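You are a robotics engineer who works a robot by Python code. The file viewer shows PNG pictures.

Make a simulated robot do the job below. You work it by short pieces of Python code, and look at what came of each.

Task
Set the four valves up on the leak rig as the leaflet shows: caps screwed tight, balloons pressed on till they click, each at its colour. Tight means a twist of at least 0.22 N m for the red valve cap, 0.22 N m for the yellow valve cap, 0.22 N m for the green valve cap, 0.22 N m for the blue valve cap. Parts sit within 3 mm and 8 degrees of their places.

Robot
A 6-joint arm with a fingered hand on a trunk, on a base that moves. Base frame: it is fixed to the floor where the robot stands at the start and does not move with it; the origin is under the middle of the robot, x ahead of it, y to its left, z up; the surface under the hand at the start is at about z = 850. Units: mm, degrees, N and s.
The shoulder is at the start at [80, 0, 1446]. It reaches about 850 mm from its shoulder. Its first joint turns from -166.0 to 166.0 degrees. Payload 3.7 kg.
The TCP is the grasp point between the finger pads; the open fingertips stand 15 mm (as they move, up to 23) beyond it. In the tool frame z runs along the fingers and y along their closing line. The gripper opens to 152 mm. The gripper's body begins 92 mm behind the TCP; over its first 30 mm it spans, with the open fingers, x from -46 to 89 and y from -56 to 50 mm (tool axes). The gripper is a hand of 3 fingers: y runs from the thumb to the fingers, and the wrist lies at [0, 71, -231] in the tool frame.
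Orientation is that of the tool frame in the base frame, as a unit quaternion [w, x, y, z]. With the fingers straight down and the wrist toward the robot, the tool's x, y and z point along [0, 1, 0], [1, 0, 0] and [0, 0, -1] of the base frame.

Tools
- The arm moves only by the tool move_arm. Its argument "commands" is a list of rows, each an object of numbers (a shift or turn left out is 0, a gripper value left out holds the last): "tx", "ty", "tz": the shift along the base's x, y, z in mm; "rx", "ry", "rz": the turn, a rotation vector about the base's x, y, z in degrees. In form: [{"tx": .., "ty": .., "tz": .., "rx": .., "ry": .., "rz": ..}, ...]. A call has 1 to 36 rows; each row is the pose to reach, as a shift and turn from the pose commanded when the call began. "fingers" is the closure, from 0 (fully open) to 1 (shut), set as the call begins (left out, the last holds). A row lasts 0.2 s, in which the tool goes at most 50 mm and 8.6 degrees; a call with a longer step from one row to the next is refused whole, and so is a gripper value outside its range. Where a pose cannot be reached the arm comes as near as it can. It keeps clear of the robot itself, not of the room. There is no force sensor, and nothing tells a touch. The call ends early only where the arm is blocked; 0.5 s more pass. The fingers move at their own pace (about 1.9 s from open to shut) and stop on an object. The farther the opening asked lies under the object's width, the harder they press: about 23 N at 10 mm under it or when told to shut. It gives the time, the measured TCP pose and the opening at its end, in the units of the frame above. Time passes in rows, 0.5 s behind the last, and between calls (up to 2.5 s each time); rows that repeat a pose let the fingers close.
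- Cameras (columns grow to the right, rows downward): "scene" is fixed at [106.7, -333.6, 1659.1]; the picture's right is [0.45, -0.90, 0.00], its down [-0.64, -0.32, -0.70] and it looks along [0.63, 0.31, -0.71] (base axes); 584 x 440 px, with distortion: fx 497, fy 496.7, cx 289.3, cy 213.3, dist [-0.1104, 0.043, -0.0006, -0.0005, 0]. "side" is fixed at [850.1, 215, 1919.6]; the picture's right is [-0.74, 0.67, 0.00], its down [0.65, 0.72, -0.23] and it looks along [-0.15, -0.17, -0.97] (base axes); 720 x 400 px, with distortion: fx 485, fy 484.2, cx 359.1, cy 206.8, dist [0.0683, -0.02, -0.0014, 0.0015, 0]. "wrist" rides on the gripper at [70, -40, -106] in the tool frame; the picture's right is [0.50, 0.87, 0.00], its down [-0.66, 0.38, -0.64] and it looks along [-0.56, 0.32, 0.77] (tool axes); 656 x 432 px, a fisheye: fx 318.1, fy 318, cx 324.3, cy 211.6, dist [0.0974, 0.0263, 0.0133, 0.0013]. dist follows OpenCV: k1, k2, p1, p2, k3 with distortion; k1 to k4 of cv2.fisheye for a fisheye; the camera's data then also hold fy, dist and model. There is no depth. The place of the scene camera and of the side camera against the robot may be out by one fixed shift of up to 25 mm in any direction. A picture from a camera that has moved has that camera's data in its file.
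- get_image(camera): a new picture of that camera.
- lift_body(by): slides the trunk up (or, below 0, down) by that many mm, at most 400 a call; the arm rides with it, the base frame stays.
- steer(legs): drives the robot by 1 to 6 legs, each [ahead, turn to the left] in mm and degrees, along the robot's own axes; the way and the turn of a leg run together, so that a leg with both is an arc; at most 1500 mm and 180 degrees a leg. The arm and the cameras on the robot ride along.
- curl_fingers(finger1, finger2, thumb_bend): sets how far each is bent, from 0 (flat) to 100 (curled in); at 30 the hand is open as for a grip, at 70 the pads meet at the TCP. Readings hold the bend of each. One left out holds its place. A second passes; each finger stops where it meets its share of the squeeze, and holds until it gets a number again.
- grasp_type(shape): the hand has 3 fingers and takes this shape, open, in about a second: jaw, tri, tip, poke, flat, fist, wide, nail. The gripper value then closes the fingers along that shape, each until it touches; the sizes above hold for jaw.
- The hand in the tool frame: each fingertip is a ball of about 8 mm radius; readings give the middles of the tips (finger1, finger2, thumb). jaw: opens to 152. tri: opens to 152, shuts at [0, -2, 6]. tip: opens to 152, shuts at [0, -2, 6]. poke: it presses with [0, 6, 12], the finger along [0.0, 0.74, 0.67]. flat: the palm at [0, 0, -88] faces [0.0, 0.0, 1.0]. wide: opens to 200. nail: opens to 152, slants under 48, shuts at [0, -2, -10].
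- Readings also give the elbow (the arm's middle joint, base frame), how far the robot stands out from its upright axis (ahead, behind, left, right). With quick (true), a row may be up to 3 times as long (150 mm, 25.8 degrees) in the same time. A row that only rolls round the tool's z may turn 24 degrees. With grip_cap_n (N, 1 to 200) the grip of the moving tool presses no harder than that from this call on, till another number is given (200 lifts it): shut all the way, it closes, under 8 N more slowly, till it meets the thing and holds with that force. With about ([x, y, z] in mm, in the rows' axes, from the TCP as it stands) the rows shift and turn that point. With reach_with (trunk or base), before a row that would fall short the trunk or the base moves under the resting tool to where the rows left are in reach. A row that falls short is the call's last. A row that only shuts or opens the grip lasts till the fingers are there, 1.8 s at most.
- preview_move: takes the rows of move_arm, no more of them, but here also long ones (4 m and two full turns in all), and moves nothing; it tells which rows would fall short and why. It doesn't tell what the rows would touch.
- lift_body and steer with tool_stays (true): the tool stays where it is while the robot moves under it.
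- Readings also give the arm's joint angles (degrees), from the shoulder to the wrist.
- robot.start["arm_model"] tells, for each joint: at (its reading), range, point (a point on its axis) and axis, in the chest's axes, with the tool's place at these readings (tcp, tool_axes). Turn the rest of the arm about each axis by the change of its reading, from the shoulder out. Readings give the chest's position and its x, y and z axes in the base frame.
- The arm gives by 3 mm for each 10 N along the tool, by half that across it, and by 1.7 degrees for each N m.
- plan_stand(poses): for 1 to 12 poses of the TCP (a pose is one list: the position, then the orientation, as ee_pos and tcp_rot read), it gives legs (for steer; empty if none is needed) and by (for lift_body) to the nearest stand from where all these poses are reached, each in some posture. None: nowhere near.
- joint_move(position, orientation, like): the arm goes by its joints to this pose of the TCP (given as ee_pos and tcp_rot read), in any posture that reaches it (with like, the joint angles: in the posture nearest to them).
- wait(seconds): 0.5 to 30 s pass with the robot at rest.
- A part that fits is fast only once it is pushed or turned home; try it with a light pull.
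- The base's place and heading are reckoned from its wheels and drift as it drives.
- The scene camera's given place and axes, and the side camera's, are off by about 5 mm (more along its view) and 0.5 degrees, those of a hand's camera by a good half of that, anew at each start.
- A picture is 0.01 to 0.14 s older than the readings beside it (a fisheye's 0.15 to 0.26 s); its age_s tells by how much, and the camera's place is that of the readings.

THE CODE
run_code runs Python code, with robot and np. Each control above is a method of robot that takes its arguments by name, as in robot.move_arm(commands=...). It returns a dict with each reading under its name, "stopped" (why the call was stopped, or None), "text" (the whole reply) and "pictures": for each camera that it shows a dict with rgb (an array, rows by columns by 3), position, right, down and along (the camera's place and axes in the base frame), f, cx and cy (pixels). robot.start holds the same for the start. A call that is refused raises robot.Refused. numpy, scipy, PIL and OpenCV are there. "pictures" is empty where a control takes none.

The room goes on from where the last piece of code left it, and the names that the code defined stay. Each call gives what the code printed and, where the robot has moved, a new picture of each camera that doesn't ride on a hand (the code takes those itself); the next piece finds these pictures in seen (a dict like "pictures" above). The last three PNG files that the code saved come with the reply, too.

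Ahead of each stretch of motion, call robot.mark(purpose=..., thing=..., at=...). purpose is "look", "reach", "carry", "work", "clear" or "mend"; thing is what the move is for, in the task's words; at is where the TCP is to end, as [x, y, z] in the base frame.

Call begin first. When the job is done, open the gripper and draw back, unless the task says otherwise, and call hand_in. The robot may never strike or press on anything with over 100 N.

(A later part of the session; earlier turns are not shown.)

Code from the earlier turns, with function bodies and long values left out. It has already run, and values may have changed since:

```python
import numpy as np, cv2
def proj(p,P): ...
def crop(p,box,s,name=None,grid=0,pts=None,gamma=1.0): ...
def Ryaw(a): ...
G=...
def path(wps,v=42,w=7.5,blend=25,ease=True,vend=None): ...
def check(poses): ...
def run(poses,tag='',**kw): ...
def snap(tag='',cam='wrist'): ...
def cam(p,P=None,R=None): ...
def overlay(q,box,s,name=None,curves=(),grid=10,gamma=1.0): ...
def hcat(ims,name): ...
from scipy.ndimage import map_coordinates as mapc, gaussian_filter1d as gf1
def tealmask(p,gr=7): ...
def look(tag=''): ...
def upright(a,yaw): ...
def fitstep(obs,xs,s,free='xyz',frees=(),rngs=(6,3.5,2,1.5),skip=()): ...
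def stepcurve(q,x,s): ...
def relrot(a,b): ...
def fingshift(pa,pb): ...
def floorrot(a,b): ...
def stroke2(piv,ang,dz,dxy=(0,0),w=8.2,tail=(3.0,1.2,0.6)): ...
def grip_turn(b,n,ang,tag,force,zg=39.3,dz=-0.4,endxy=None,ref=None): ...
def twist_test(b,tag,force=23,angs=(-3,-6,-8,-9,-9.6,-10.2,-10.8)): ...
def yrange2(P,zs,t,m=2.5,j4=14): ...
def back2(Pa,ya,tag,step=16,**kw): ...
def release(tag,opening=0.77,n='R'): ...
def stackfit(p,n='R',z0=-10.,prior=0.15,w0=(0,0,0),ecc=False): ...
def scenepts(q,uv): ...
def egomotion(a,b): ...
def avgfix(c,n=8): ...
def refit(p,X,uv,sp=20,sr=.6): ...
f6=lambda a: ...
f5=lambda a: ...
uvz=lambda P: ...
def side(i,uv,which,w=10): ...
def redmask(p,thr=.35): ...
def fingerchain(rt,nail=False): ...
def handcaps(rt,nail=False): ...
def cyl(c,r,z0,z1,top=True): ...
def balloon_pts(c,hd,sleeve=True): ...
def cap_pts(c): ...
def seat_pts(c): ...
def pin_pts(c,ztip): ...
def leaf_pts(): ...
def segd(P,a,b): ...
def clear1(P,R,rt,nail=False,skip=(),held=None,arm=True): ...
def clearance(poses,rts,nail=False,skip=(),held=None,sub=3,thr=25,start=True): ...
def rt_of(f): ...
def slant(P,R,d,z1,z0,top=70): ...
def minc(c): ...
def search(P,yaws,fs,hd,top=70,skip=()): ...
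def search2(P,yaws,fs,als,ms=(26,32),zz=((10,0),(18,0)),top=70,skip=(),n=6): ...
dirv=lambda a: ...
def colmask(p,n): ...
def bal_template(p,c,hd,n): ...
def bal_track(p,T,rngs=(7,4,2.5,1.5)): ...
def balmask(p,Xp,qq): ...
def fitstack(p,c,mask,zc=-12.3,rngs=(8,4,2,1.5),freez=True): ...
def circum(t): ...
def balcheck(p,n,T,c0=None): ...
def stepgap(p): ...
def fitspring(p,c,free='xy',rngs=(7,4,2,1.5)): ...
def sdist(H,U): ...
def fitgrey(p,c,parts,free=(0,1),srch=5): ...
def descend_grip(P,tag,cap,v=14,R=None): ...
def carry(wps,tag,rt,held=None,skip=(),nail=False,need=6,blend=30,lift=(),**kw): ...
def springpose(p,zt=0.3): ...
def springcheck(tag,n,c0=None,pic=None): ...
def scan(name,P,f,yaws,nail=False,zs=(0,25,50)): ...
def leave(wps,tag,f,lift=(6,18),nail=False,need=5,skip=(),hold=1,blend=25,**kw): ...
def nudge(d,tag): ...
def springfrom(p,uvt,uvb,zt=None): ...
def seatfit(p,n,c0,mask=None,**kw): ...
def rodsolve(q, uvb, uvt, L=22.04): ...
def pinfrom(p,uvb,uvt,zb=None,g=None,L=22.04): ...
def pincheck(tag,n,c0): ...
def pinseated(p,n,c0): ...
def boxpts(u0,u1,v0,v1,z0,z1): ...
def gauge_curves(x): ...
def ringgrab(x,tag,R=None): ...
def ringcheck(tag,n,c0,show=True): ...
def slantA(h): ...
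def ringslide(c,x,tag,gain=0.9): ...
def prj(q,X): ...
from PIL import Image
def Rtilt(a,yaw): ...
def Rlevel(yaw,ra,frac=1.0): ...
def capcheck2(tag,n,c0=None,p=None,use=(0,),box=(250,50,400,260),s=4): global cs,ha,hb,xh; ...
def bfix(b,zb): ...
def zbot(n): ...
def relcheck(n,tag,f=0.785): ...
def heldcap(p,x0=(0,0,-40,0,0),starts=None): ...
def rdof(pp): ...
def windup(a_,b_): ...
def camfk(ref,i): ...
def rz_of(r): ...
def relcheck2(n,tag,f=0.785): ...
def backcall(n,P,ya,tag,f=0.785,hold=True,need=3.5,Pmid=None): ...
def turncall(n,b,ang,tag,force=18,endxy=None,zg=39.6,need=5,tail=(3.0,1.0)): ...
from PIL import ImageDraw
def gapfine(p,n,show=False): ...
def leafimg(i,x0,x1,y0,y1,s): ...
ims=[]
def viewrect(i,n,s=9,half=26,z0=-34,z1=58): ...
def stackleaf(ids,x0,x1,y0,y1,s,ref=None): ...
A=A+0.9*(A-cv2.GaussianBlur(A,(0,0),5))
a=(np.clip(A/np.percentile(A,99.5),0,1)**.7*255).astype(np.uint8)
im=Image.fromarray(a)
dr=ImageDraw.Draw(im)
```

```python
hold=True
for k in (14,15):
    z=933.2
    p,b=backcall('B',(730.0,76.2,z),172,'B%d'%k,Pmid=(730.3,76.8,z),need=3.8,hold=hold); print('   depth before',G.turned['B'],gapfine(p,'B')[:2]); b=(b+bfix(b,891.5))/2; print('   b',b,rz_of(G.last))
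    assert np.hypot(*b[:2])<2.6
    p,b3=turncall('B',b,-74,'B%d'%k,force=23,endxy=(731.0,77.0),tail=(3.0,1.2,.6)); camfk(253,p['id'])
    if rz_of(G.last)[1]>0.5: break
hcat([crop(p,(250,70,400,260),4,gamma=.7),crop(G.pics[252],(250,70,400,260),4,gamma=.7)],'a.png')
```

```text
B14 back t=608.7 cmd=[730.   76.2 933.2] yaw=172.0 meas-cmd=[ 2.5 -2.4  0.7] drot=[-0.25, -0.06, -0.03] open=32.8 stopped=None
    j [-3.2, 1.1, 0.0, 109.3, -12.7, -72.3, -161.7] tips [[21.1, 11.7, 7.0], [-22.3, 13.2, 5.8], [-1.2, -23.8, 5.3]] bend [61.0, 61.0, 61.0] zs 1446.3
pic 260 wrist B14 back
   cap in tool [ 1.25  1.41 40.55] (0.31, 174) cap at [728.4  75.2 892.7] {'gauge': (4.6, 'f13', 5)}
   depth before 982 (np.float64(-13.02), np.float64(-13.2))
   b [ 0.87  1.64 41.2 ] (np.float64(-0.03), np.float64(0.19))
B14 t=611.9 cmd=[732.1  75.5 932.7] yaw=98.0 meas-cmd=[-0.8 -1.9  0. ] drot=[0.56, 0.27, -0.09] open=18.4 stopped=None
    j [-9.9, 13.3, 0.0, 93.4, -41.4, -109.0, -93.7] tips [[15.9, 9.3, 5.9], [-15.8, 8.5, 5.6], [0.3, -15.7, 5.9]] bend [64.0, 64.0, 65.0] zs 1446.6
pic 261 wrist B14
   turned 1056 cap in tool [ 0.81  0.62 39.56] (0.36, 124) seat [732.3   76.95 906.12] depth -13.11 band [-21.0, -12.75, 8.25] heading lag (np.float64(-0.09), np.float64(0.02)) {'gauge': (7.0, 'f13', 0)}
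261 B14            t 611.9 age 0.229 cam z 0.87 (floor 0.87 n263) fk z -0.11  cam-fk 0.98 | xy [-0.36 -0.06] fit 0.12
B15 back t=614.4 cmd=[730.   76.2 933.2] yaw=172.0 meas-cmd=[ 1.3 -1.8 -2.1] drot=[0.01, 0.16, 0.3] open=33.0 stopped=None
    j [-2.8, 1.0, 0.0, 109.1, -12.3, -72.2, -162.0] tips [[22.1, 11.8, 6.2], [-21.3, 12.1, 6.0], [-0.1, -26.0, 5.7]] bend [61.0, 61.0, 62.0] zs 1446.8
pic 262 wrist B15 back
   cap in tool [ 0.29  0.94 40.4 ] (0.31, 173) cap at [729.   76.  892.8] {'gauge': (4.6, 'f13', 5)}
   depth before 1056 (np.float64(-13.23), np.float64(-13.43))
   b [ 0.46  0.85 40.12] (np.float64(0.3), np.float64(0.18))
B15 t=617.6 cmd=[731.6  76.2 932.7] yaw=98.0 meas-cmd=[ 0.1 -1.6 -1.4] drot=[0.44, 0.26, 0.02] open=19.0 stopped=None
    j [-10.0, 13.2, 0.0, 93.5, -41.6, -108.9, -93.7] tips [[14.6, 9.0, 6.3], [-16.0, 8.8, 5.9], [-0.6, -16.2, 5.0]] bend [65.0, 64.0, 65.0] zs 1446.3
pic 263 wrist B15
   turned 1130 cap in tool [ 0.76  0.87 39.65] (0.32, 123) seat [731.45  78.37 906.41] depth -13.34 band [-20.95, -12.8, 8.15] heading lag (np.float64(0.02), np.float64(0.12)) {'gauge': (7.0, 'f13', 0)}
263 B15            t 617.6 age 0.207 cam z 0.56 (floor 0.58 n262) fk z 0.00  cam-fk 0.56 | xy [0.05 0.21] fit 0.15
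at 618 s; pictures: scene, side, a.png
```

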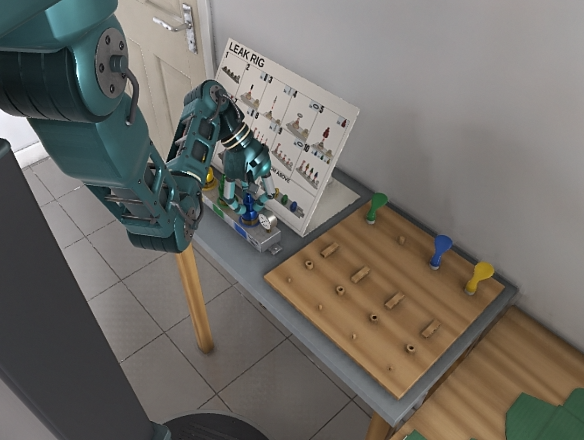

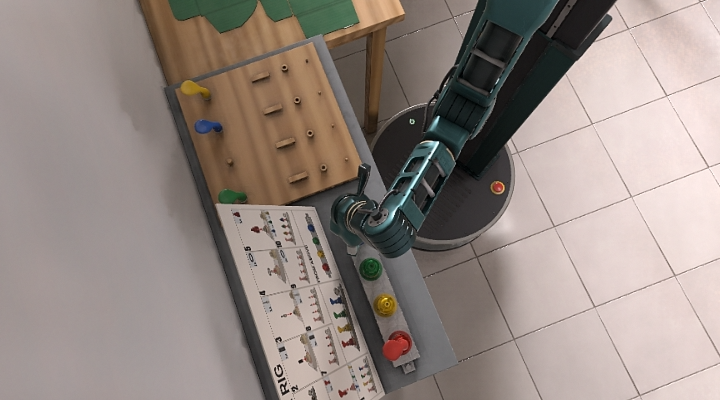

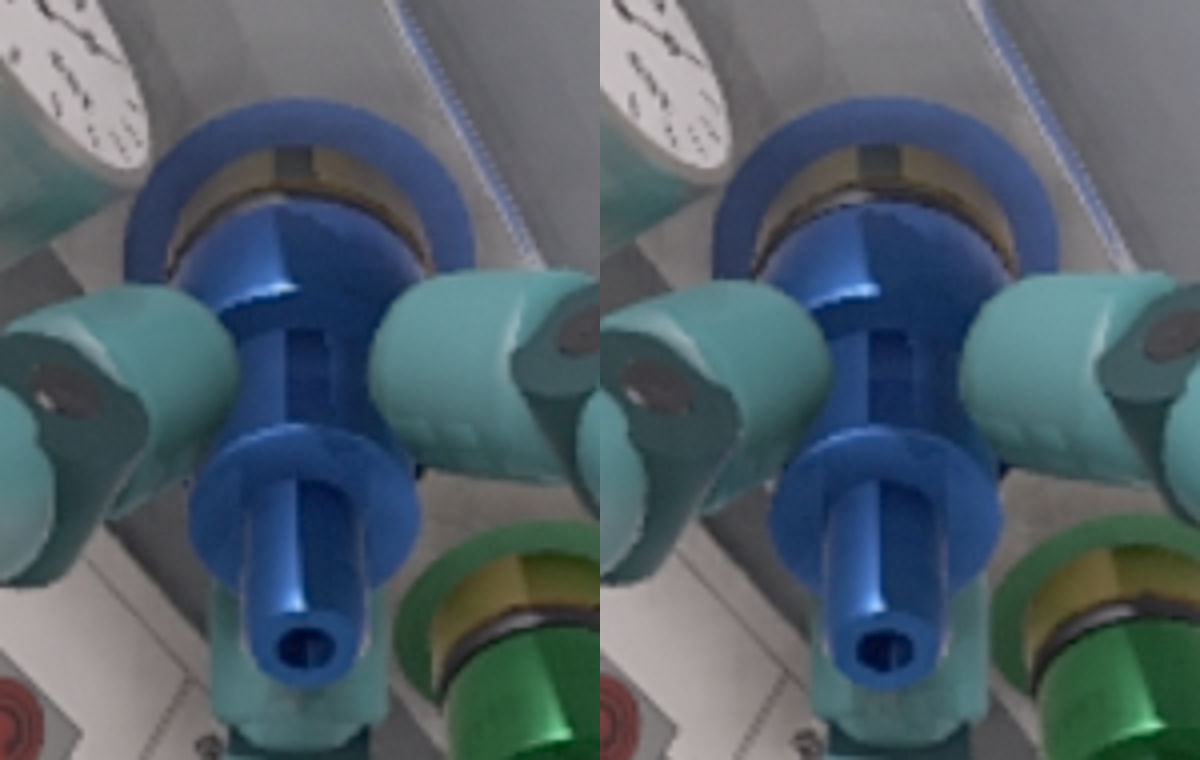

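```python
def unroll2(p,depth=None,n='G',k=900):
    q=cam(p,p['cmdP'],p['cmdR']); r_=heldcap(p,starts=[(0,0,0,0),(0,0,0,3.7)]); c=p['cmdP']+p['cmdR']@r_[1]
    d=q['position']-c; a0=np.arctan2(d[1],d[0]); A=a0+np.radians(np.linspace(-72,72,360)); Z=np.linspace(23,0,100)
    P=np.stack([c[0]+17*np.cos(A)[None]+0*Z[:,None],c[1]+17*np.sin(A)[None]+0*Z[:,None],c[2]+Z[:,None]+0*A[None]],-1)
    uv=proj(q,P.reshape(-1,3)); g=mapc(q['rgb'].astype(float).sum(2),[uv[:,1],uv[:,0]],order=3).reshape(100,360); bl=cv2.GaussianBlur(g,(0,0),9)
    im=Image.fromarray(np.clip(128+(g-bl)/(bl+20)*k,0,255).astype(np.uint8)).convert('RGB'); ImageDraw.Draw(im).text((3,1),'%d %s az %.0f'%(p['id'],p['tag'],np.degrees(a0)%360),fill=(255,255,0)); return im
ids=[199,200,201,203,204,205,206,207,208,209,210,211,212,213,214,215,216,217,219,220,221,223]
W=Image.new('RGB',(4*365,6*105))
for k_,i in enumerate(ids):
    try: W.paste(unroll2(G.pics[i]),((k_%4)*365,(k_//4)*105))
    except Exception as ex: print(i,ex)
W.save('a.png')
```

```text
at 618 s; pictures: a.png
```

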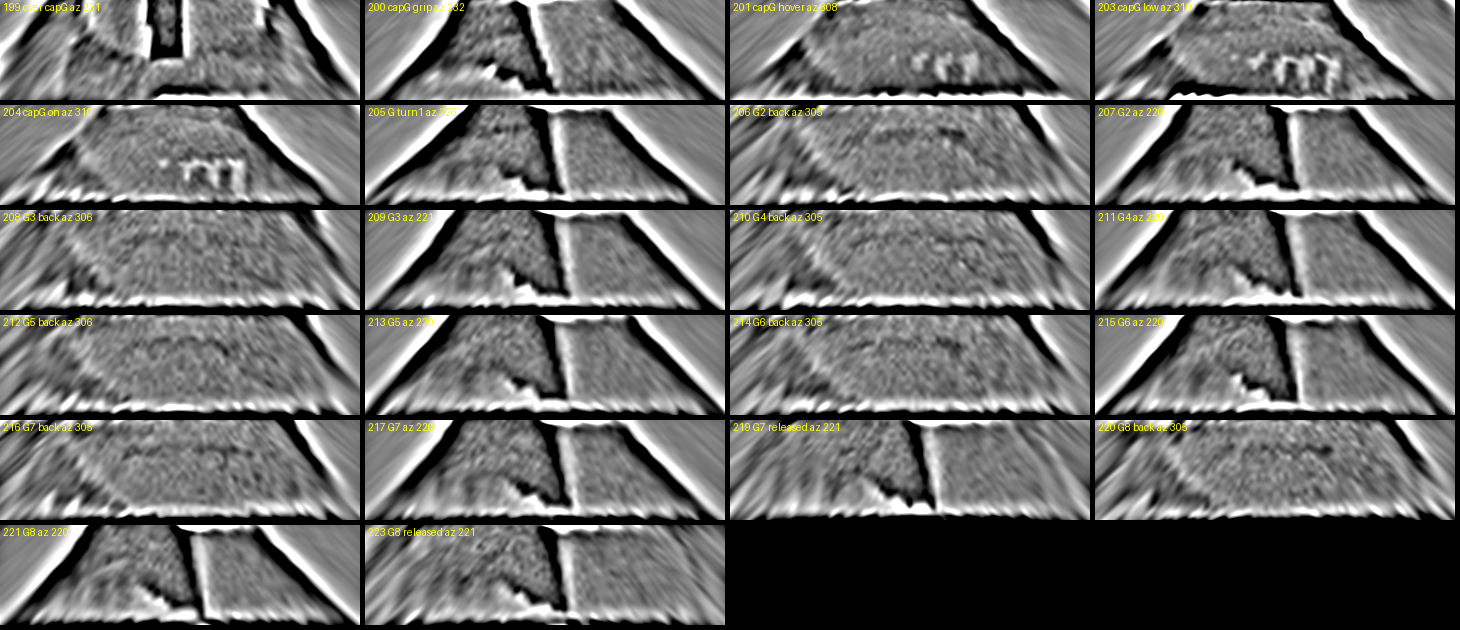

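```python
for k in (16,17,18):
    z=933.3
    p,b=backcall('B',(729.6,76.1,z),172,'B%d'%k,Pmid=(730.3,76.6,z),need=3.8,hold=True); print('   depth before',G.turned['B'],gapfine(p,'B')[:2]); b=(b+bfix(b,891.2))/2; print('   b',b,rz_of(G.last))
    assert np.hypot(*b[:2])<2.6
    p,b3=turncall('B',b,-74,'B%d'%k,force=23,endxy=(731.0,77.0),tail=(3.0,1.2,.6)); camfk(253,p['id'])
    if rz_of(G.last)[1]>0.45: break
hcat([crop(p,(250,70,400,260),4,gamma=.7),crop(G.pics[252],(250,70,400,260),4,gamma=.7)],'a.png')
```

```text
B16 back t=620.0 cmd=[729.6  76.1 933.3] yaw=172.0 meas-cmd=[ 1.2 -1.7  1.1] drot=[-0.09, -0.08, -0.03] open=35.0 stopped=None
    j [-3.1, 0.8, 0.0, 109.5, -12.7, -72.1, -161.6] tips [[20.9, 12.2, 6.2], [-21.6, 12.8, 5.9], [0.1, -24.3, 5.7]] bend [61.0, 61.0, 61.0] zs 1447.1
pic 264 wrist B16 back
   cap in tool [ 1.44 -0.54 40.38] (0.32, 177) cap at [729.9  74.6 892.9] {'gauge': (4.6, 'f13', 5)}
   depth before 1130 (np.float64(-13.8), np.float64(-13.92))
   b [ 0.86 -0.21 41.37] (np.float64(-0.03), np.float64(0.06))
B16 t=623.5 cmd=[731.8  77.3 932.8] yaw=98.0 meas-cmd=[ 1.9 -2.7 -1.1] drot=[-0.02, 0.23, 0.38] open=19.3 stopped=None
    j [-10.2, 13.5, 0.0, 92.9, -42.0, -108.8, -93.9] tips [[15.7, 9.0, 5.5], [-13.2, 7.8, 5.2], [0.1, -14.6, 5.3]] bend [65.0, 67.0, 65.0] zs 1447.1
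pic 265 wrist B16
   turned 1204 cap in tool [ 2.71  1.4  40.03] (0.33, 123) seat [729.8   78.87 906.32] depth -13.83 band [-21.0, -13.0, 8.0] heading lag (np.float64(0.38), np.float64(0.42)) {'gauge': (7.0, 'f13', 0)}
265 B16            t 623.5 age 0.218 cam z 1.05 (floor 1.02 n250) fk z 0.30  cam-fk 0.75 | xy [0.04 0.02] fit 0.35
B17 back t=626.1 cmd=[729.6  76.1 933.3] yaw=172.0 meas-cmd=[ 1.2 -0.7  0.8] drot=[-0.31, 0.18, 0.13] open=33.6 stopped=None
    j [-3.2, 1.1, 0.0, 109.3, -12.7, -72.5, -161.8] tips [[22.0, 12.0, 6.2], [-20.9, 12.1, 5.3], [0.2, -23.4, 6.2]] bend [61.0, 61.0, 61.0] zs 1446.6
pic 266 wrist B17 back
   cap in tool [ 1.39  0.19 40.82] (0.31, 175) cap at [729.2  74.8 892.5] {'gauge': (4.6, 'f13', 5)}
   depth before 1204 (np.float64(-14.05), np.float64(-14.23))
   b [ 0.96  0.44 41.55] (np.float64(0.13), np.float64(0.23))
B17 t=629.6 cmd=[732.   76.7 932.8] yaw=98.0 meas-cmd=[ 2.3 -2.9  0.4] drot=[-0.11, -0.01, 0.83] open=20.0 stopped=None
    j [-10.2, 13.3, 0.0, 93.4, -42.0, -108.4, -94.1] tips [[15.6, 8.6, 6.1], [-12.7, 7.3, 4.5], [-0.7, -15.1, 4.6]] bend [65.0, 67.0, 65.0] zs 1446.6
pic 267 wrist B17
   turned 1278 cap in tool [ 3.17  1.2  39.99] (0.39, 126) seat [729.99  78.2  906.17] depth -13.64 band [-21.0, -13.0, 8.0] heading lag (np.float64(0.83), np.float64(0.83)) {'gauge': (7.0, 'f13', 0)}
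267 B17            t 629.6 age 0.229 cam z 1.83 (floor 1.80 n240) fk z 0.71  cam-fk 1.12 | xy [0.1  0.18] fit 0.68
at 630 s; pictures: scene, side, a.png
```

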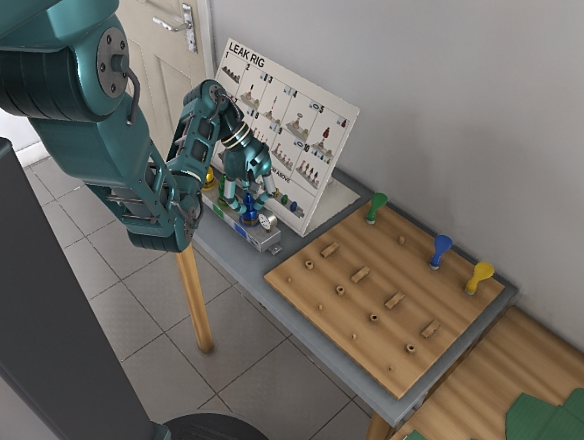

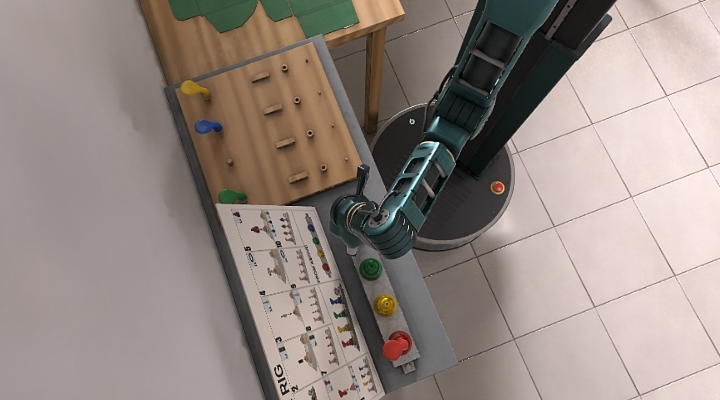

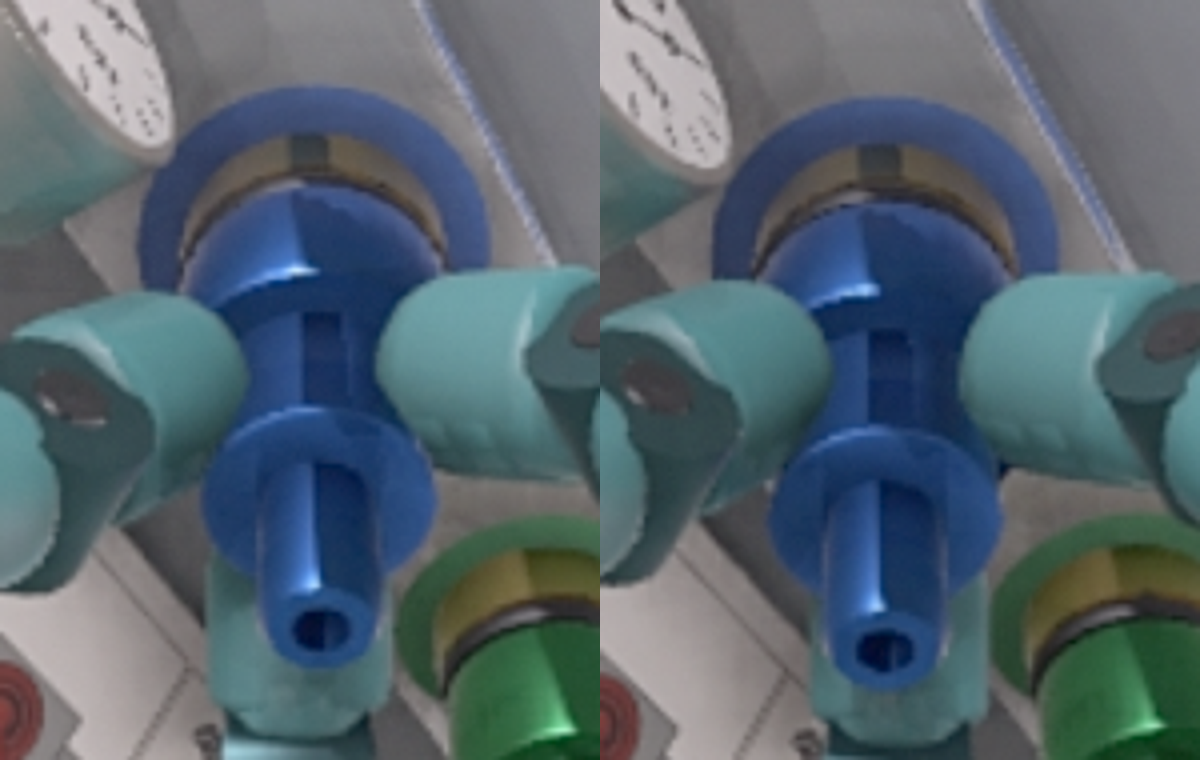

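```python
u,p=relcheck2('B','B17')
hcat([crop(G.pics[p['id']-1],(230,70,420,270),4,gamma=.7),crop(G.pics[252],(230,70,420,270),4,gamma=.7)],'a.png')
print(fingshift(G.pics[252],G.pics[p['id']-1]))
```

```text
rest rd-cmd [ 2.39 -3.    0.41] [0.   0.   0.72] fk-cmd [ 2.57 -1.85  0.44] open 20.0 [[15.6, 8.6, 6.1], [-12.7, 7.3, 4.5], [-0.7, -15.1, 4.6]]
pic 268 wrist B17 held
B17 release t=631.4 cmd=[732.   76.7 932.8] yaw=98.0 meas-cmd=[ 1.9 -1.5  0.4] drot=[0.02, -0.23, -0.09] open=32.4 stopped=None
    j [-10.4, 13.3, 0.0, 93.1, -42.0, -108.9, -93.2] tips [[20.5, 11.5, 6.1], [-21.4, 12.9, 6.6], [-0.3, -23.4, 5.6]] bend [61.0, 62.0, 62.0] zs 1446.6
pic 269 wrist B17 released
   AT REST: cam [-0.01 -0.03 -0.74] | heading lag held (reading,fk) (np.float64(0.72), np.float64(0.77)) released (np.float64(-0.09), np.float64(0.02)) | twist by cam 0.44 Nm, by fk 0.44 Nm | depth -13.74 -13.81 band [-21.0, -13.0, 8.0]
[array([4.04, 2.77], dtype=float32), array([ 7.37, -1.65], dtype=float32)]
at 631 s; pictures: scene, side, a.png
```

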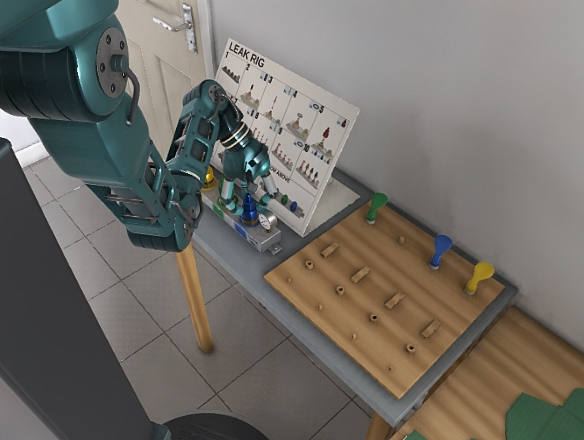

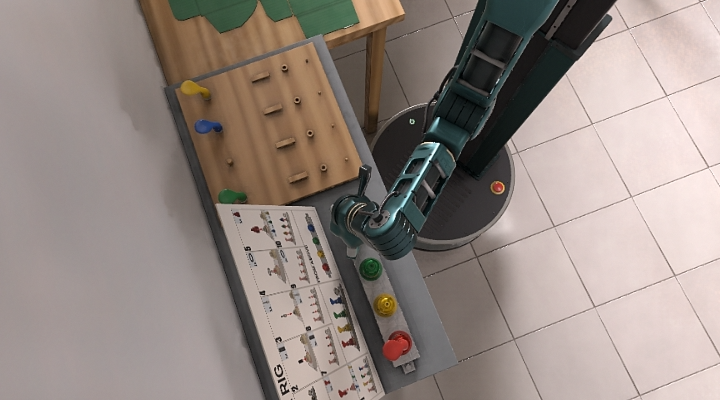

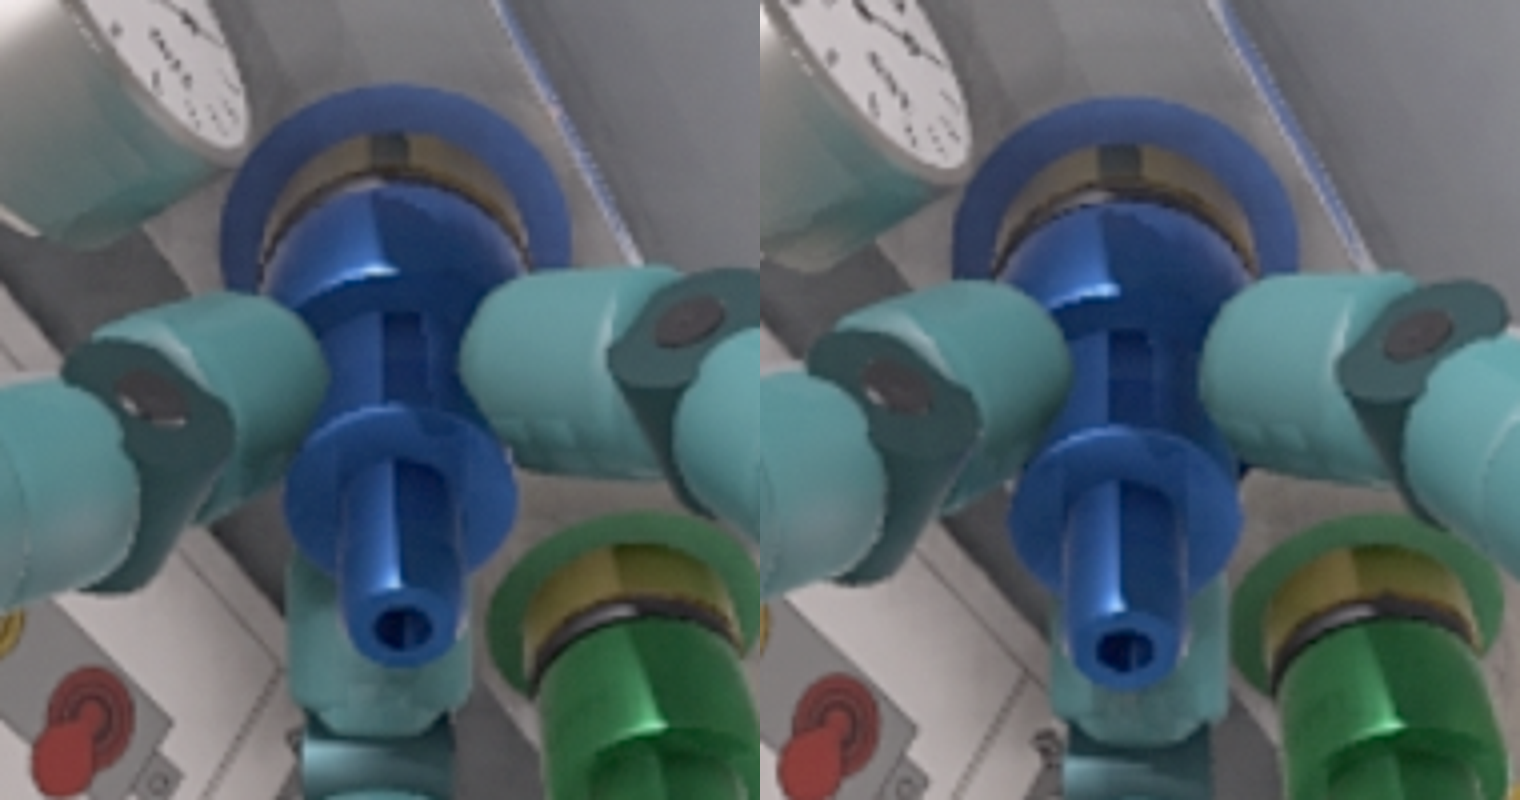

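```python
G.obs['capB']=cap_pts(np.array([730.2,76.5,890.4]))
print({k:np.round(np.array(G.obs[k]).mean(0),1).tolist() for k in ('balR','capR','pegR','balG','balB','balY')}); print(np.array(G.obs['pegR']).min(0),np.array(G.obs['pegR']).max(0))
hcat([Image.fromarray(seen['side']['rgb']).crop((340,215,440,385)).resize((600,1020),Image.LANCZOS),Image.fromarray(seen['scene']['rgb']).crop((165,105,295,260)).resize((845,1008),Image.LANCZOS)],'a.png')
PR=np.array([813.5,300.0,954.6])
search2(PR,(118,124,130),(.71,.74),(165,180,195),ms=(26,32),zz=((10,0),(18,0)),top=70,skip=('capR',),n=8)
hcat([crop(G.pics[i],(230,40,420,280),3,gamma=.7) for i in (89,90,91,99)],'b.png')
```

```text
{'balR': [825.4, 296.2, 968.0], 'capR': [814.9, 300.3, 916.3], 'pegR': [832.3, -239.3, 865.5], 'balG': [874.3, -160.9, 892.7], 'balB': [811.6, -321.9, 892.7], 'balY': [779.8, -407.9, 892.7]}
[ 827.98 -243.75  857.5 ] [ 836.8  -234.85  871.  ]
(6.6, 118, 0.71, 180, 26, 10, 0, {'balR': (6.6, 'f23', 3)})
(6.6, 118, 0.71, 180, 32, 10, 0, {'balR': (6.6, 'f23', 3)})
(6.3, 118, 0.71, 180, 32, 18, 0, {'balR': (6.3, 'th2', 4)})
(5.8, 118, 0.71, 180, 26, 18, 0, {'balR': (5.8, 'th2', 4)})
(5.1, 118, 0.74, 180, 32, 18, 0, {'balR': (5.1, 'f23', 4)})
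(5.0, 124, 0.71, 195, 26, 18, 0, {'balR': (5.0, 'th2', 4)})
(4.8, 118, 0.74, 180, 26, 18, 0, {'balR': (4.8, 'th2', 4)})
(4.8, 118, 0.74, 180, 32, 10, 0, {'balR': (4.8, 'f23', 4)})
at 631 s; pictures: a.png
```

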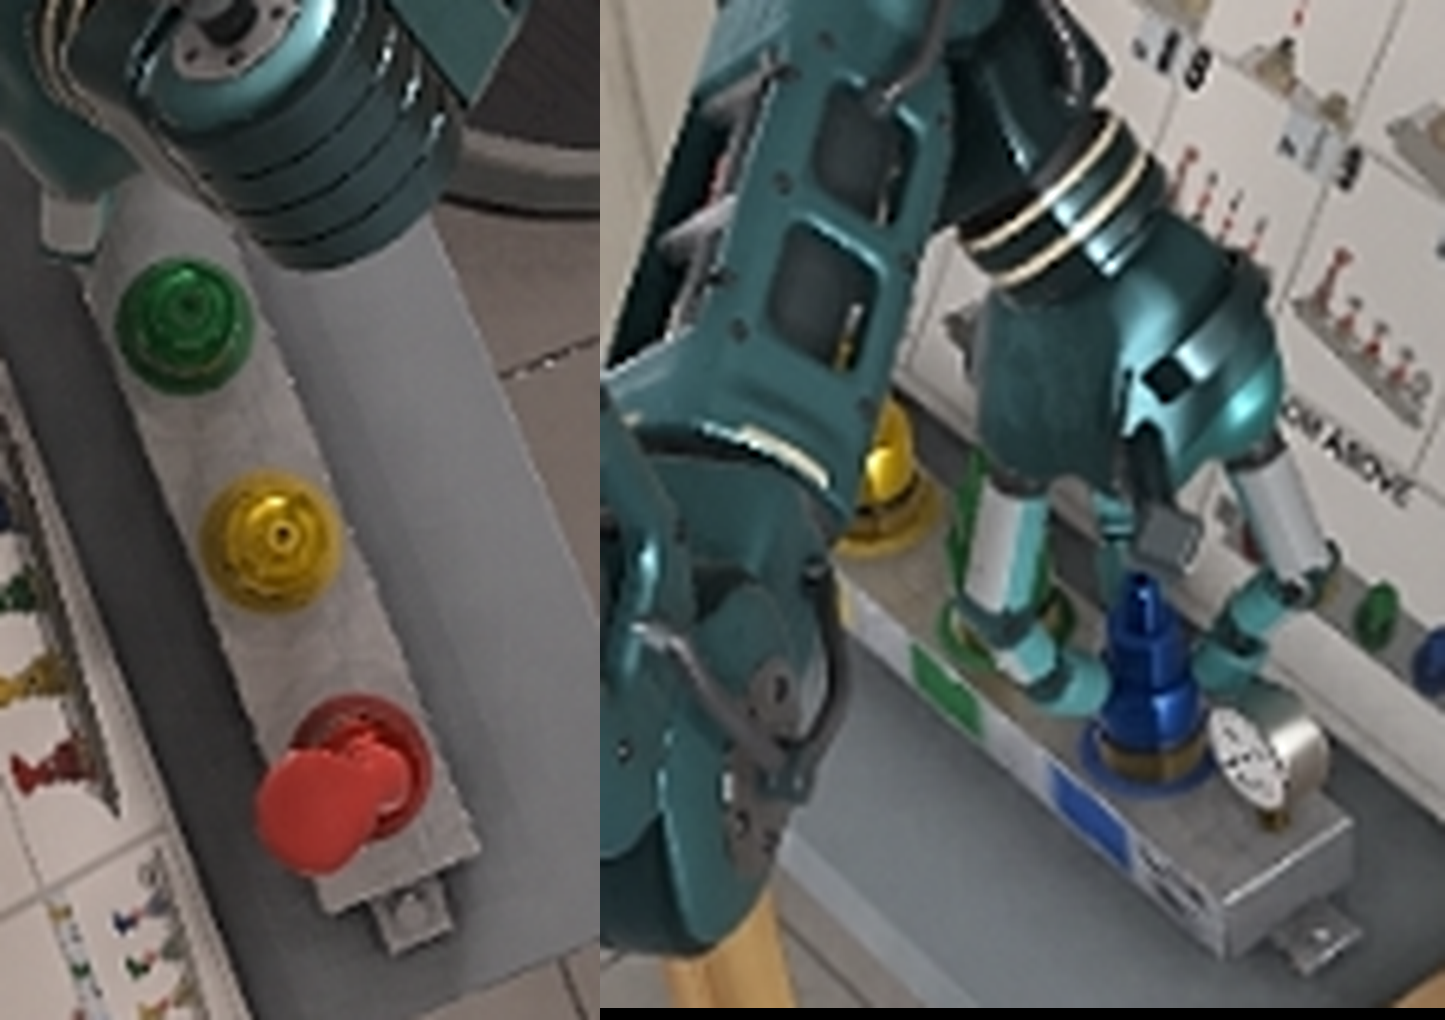

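```python
P0=G.P.copy(); RR=Ryaw(120); off=30*dirv(183)
pre=[(P0+[0,0,7],Ryaw(100)),(P0+[0,0,20],Ryaw(104))]
wps=[(P0+[0,0,60],Ryaw(118)),(np.array([735,190,1015.]),Ryaw(128)),(PR+off+[-14,-8,52],Ryaw(122)),(PR+off+[0,0,26],RR),(PR+off+[0,0,12],RR)]
Pk,Rk=G.P,G.R; G.P,G.R=pre[-1]; ps=pre+path(wps,blend=16); G.P,G.R=Pk,Rk
c_=clearance(ps[1:],rt_of(.71),False,(),thr=20,start=False); print(len(ps),c_,check(ps)); print(np.round([q_[0] for q_ in ps]).tolist())
print(clearance([(P0,G.R)]+pre,rt_of(.71),False,('capB',),thr=20,start=False))
```

```text
12 {'balR': (11.3, 'f23', 9), 'capB': (12.9, 'f13', 0), 'capR': (15.9, 'f23', 9), 'gauge': (16.5, 'th3', 0)} [ 6.  6.  6.  7.  6.  5.  4.  3.  4.  5. 10. 13.]
[[732.0, 77.0, 940.0], [732.0, 77.0, 953.0], [732.0, 77.0, 963.0], [732.0, 77.0, 983.0], [733.0, 99.0, 997.0], [734.0, 138.0, 1005.0], [735.0, 176.0, 1012.0], [743.0, 214.0, 1013.0], [756.0, 252.0, 1010.0], [770.0, 288.0, 1004.0], [783.0, 298.0, 980.0], [784.0, 298.0, 967.0]]
{'gauge': (1.9, 'th3', 0)}
at 631 s; pictures: none, as the robot has not moved
```

```python
c_=clearance(ps[1:],rt_of(.785),False,(),thr=20,start=False); print(c_); assert minc(c_)>6 and check(ps).min()>=3
robot.mark(purpose='mend',thing='take the red balloon off to finish tightening the red valve cap',at=PR.tolist())
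run(ps,'to balR2')
p=look('beside balR'); q=cam(p)
m=tealmask(p,7); c0=np.array(G.seat['R'],float)-(np.array(G.last['ee_pos'])-G.P-[0.8,-0.5,0.8])
c,e,C=fitstack(p,c0,m,freez=True); print(c0,c,e)
X,_,e2=fitstep([(q,tealmask(p))],[np.r_[c+[0,0,29.9],0,0]],G.bs,free='xy',skip=(4,)); print(X,e2)
hcat([overlay(q,(200,40,400,330),4,None,[C,balloon_pts(c+[0,0,29.9],-21)],gamma=.7)],'a.png')
```

```text
{'capB': (7.8, 'f13', 0), 'balR': (9.0, 'f23', 9), 'capR': (13.9, 'f23', 9), 'gauge': (19.5, 'th3', 0)}
to balR2 t=634.1 cmd=[783.5 298.4 966.6] yaw=120.0 meas-cmd=[ 4.3 -3.1 -3. ] drot=[0.0, 0.0, 0.02] open=32.2 stopped=None
    j [-32.7, 38.8, 0.0, 57.0, -40.1, -101.2, -85.8] tips [[20.5, 11.5, 6.1], [-21.4, 12.9, 6.6], [-0.3, -23.4, 5.6]] bend [61.0, 62.0, 62.0] zs 1446.6
   rest rd-cmd [ 4.46 -3.13 -3.  ] [0.   0.   0.13] fk-cmd [ 5.1  -2.21 -2.44] open 32.2 [[20.5, 11.5, 6.1], [-21.4, 12.9, 6.6], [-0.3, -23.4, 5.6]]
pic 270 wrist beside balR
[811.24 302.93 906.8 ] [812.46 302.15 908.76] (0.33, 208)
[[812.64 302.68 938.66   0.     0.  ]] (0.24, 54)
at 635 s; pictures: scene, side, a.png
```

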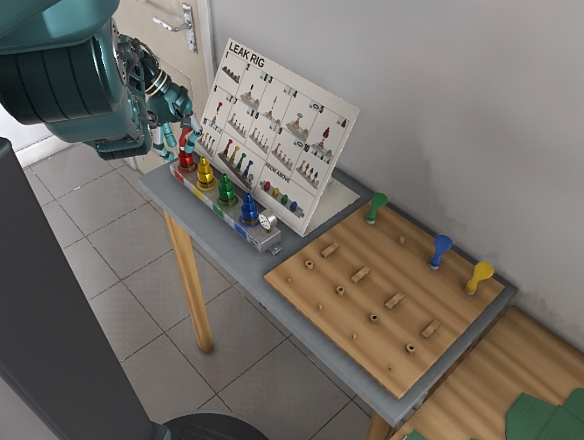

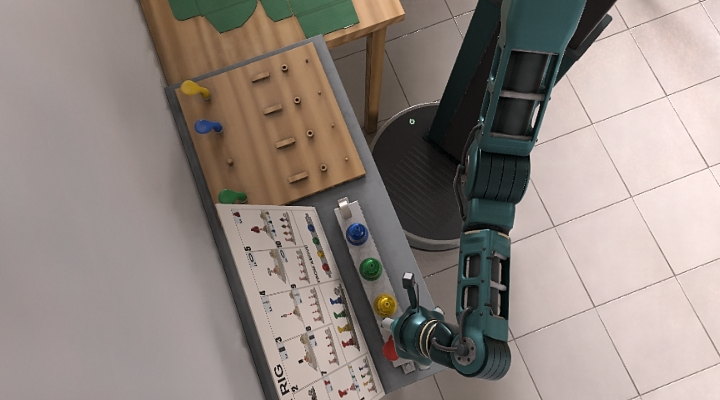

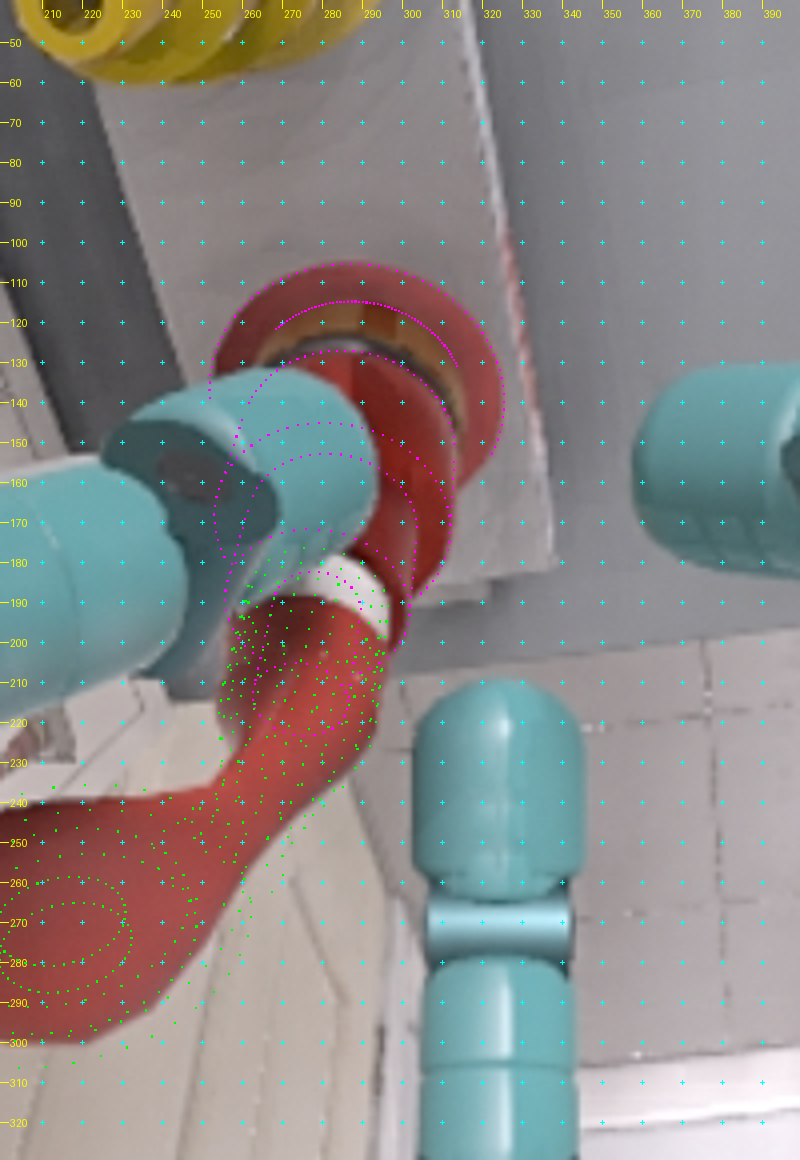

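```python
Pg=np.array([813.9,301.2,956.4]); P0=G.P.copy(); d=Pg-P0
rows=[(P0+d*[.04,.04,.15],G.R),(P0+d*[.2,.2,.45],G.R),(P0+d*[.5,.5,.75],G.R),(P0+d*[.8,.8,.95],G.R),(P0+d*[.95,.95,1],G.R),(Pg,G.R)]
print(clearance(rows,rt_of(.71),False,(),thr=20),check(rows))
run(rows,'at balR2',fingers=0.71)
p=look('at balR2'); q=cam(p)
c0=np.array([816.3,299.2,904.3])-(np.array(G.last['ee_pos'])-G.P)
c,e,C=fitstack(p,c0,tealmask(p,7)|(cv2.dilate((p['rgb'].min(2)>150).astype(np.uint8),np.ones((3,3),np.uint8))>0)*False,freez=True); print(c0,c,e)
X,_,e2=fitstep([(q,tealmask(p))],[np.r_[c+[0,0,29.9],0,0]],G.bs,free='xy',skip=(4,)); print(X,e2,'base in tool',(X[0][:3]-G.P)@G.R)
hcat([overlay(q,(220,60,400,300),4,None,[C,stepcurve(q,X[0],G.bs)],gamma=.7)],'a.png')
```

```text
{'balR': (5.4, 'th2', 4), 'capR': (10.8, 'f23', 2)} [13. 14. 17. 19. 20. 21.]
at balR2 t=636.1 cmd=[813.9 301.2 956.4] yaw=120.0 meas-cmd=[ 0.8 -1.9  0.4] drot=[0.0, 0.0, 0.13] open=44.0 stopped=None
    j [-31.1, 45.8, 0.0, 41.8, -39.5, -93.8, -81.8] tips [[26.3, 15.1, 5.2], [-26.3, 15.5, 6.7], [0.2, -30.4, 5.7]] bend [58.0, 58.0, 59.0] zs 1446.6
   rest rd-cmd [ 0.9 -1.4  0.5] [0.   0.   0.13] fk-cmd [ 1.97 -1.08  0.46] open 44.0 [[26.3, 15.1, 5.2], [-26.3, 15.5, 6.7], [0.2, -30.4, 5.7]]
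pic 271 wrist at balR2
[815.4 300.6 903.8] [814.32 301.2  905.15] (0.32, 295)
[[814.53 301.16 935.05   0.     0.  ]] (0.27, 71) base in tool [-0.53 -0.36 21.35]
at 637 s; pictures: scene, side, a.png
```

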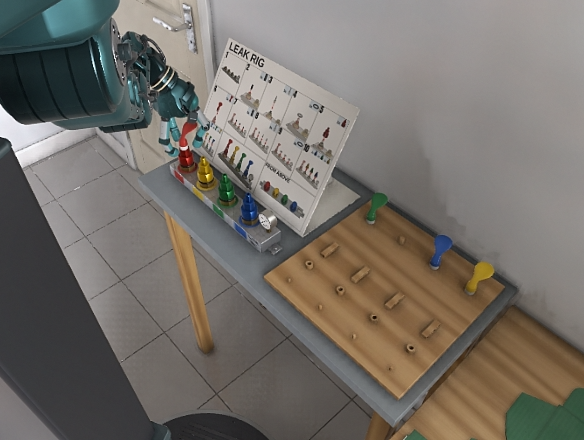

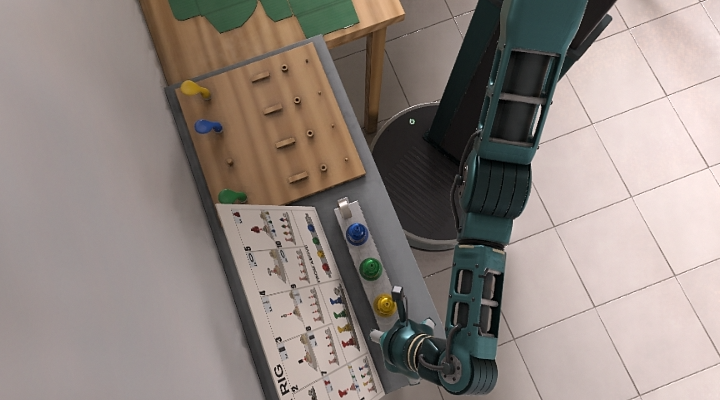

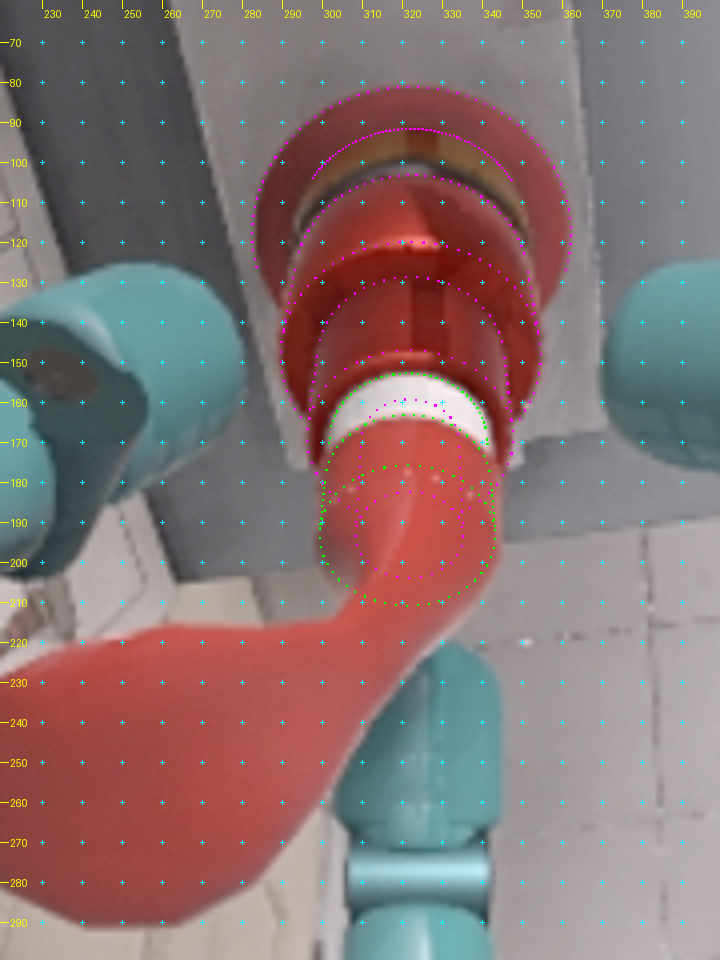

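```python
TB=bal_template(p,X[0][:3],-21,'R'); print(len(TB['X']))
run([(G.P.copy(),G.R)],'grip balR2',fingers=1.0,grip_cap_n=23); pg=snap('grip balR2')
P0=G.P.copy()
run([(P0+[0,0,z],G.R) for z in (1.5,3,4.5,6,7.5)],'pull balR off')
p=look('pull balR off'); print(stepgap(pg),stepgap(p)); r_=bal_track(p,TB)
hcat([crop(pg,(250,60,400,260),4,gamma=.7),crop(p,(250,60,400,260),4,gamma=.7)],'a.png')
```

```text
211
grip balR2 t=638.3 cmd=[813.9 301.2 956.4] yaw=120.0 meas-cmd=[ 1.5 -2.  -0.2] drot=[0.0, 0.0, 0.13] open=16.0 stopped=None
    j [-31.1, 45.7, 0.0, 41.9, -39.5, -93.8, -81.8] tips [[11.8, 6.8, 5.8], [-14.1, 7.6, 5.4], [-0.2, -16.2, 6.2]] bend [67.0, 66.0, 65.0] zs 1446.5
pic 272 wrist grip balR2
pull balR off t=639.8 cmd=[813.9 301.2 963.9] yaw=120.0 meas-cmd=[ 1.3  0.6 -0.1] drot=[0.0, 0.0, 0.13] open=16.1 stopped=None
    j [-31.2, 45.5, 0.0, 43.9, -39.6, -95.2, -82.9] tips [[11.6, 5.6, 4.6], [-13.7, 6.7, 5.9], [-0.2, -15.6, 5.1]] bend [68.0, 67.0, 65.0] zs 1446.6
   rest rd-cmd [ 1.3  0.7 -0.1] [0.   0.   0.13] fk-cmd [2.   0.03 0.23] open 16.6 [[11.6, 5.6, 4.6], [-13.7, 6.7, 5.9], [-0.2, -15.6, 5.1]]
pic 273 wrist pull balR off
(np.float64(147.25), np.float64(153.1), np.float64(5.85)) (np.float64(139.45), np.float64(153.35), np.float64(13.9))
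 balloon in hand: shift [1.03 0.01 0.22] turn [-1.3  3.6 -3.8] fit 0.28 158
at 640 s; pictures: scene, side, a.png
```

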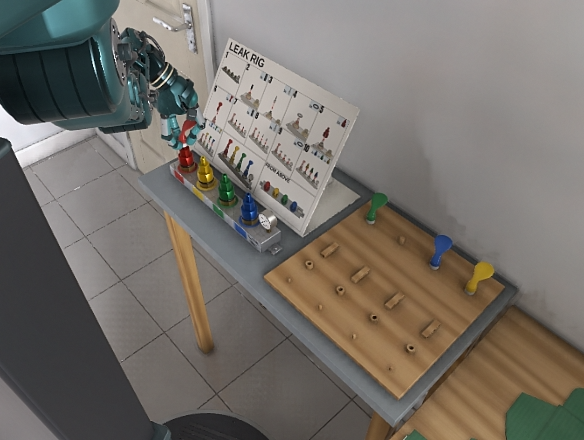

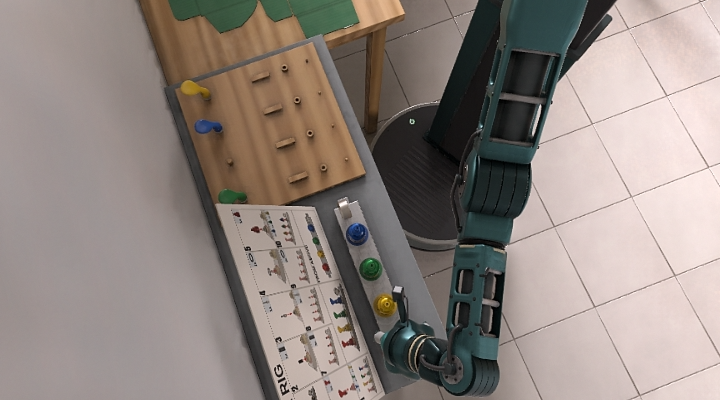

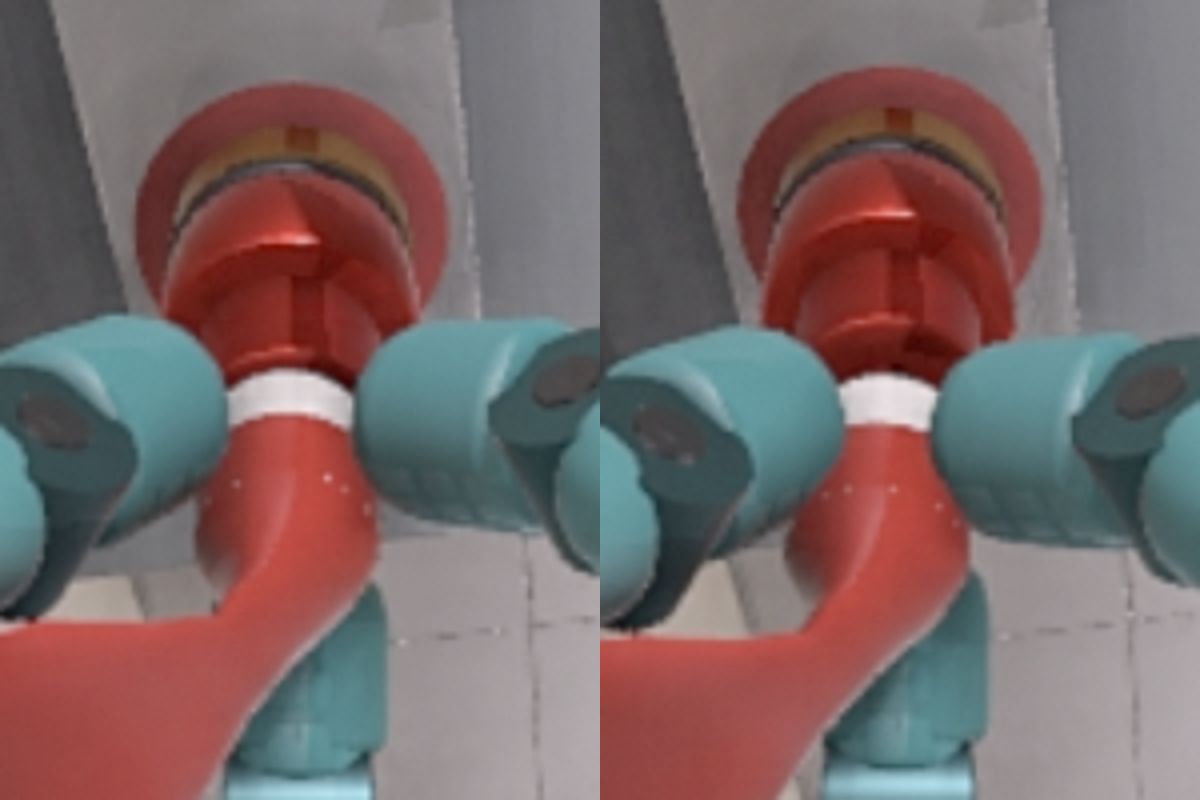

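```python
b,a,h,qq,Xp=r_; print(b,a,h)
def HBof(b,a,h):
    up=-np.array(a); return [(b+up*9,b+up*26,10.),(b+up*26,b+up*44+h*6,8.),(b+up*50+h*14,b+up*55+h*30,13.)]
G.obs.pop('balR',None); HB=HBof(b,a,h); peg=np.array([832.3,-239.3,857.5])
Rp=upright(a,106); print('head',np.degrees(np.arctan2(*(Rp@h)[1::-1])))
Ph=peg+[-0.8,2.0,28]-Rp@b; P0=G.P.copy()
robot.mark(purpose='mend',thing='set the red balloon back on its peg while the red valve cap is tightened',at=(peg+[0,0,22]).tolist())
wps=[(P0+[-10,-6,48],Ryaw(124)),(np.array([770,120,1015.]),Ryaw(126)),(np.array([765,-110,995.]),Ryaw(116)),(Ph+[-8,3,62],Rp),(Ph+[0,0,30],Rp),(Ph,Rp)]
Pk=G.P; pre=[(P0+[0,0,z],G.R) for z in (5,12,22)]; G.P=pre[-1][0]; ps=pre+path(wps,blend=18); G.P=Pk
c_=clearance(ps[2:],17,False,(),HB,thr=22,start=False); print(len(ps),c_,check(ps)); print(np.round([q_[0] for q_ in ps]).tolist())
```

```text
[-0.45 -0.64 21.09] [0.07 0.01 1.  ] [-0.57 -0.82  0.05]
head -38.805883000608596
20 {'capR': (12.4, 'held', 0), 'pegR': (13.5, 'held', 16)} [18. 17. 15. 12.  9.  8.  8.  8. 10. 12. 14. 17. 19. 23. 27. 32. 37. 44. 49. 51.]
[[814.0, 301.0, 969.0], [814.0, 301.0, 976.0], [814.0, 301.0, 986.0], [807.0, 297.0, 1004.0], [797.0, 260.0, 1013.0], [789.0, 221.0, 1013.0], [782.0, 181.0, 1014.0], [774.0, 141.0, 1015.0], [770.0, 101.0, 1013.0], [769.0, 60.0, 1010.0], [768.0, 20.0, 1006.0], [767.0, -20.0, 1003.0], [766.0, -61.0, 999.0], [766.0, -101.0, 996.0], [778.0, -139.0, 989.0], [795.0, -175.0, 981.0], [811.0, -211.0, 973.0], [826.0, -236.0, 951.0], [829.0, -237.0, 921.0], [829.0, -237.0, 907.0]]
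at 640 s; pictures: none, as the robot has not moved
```

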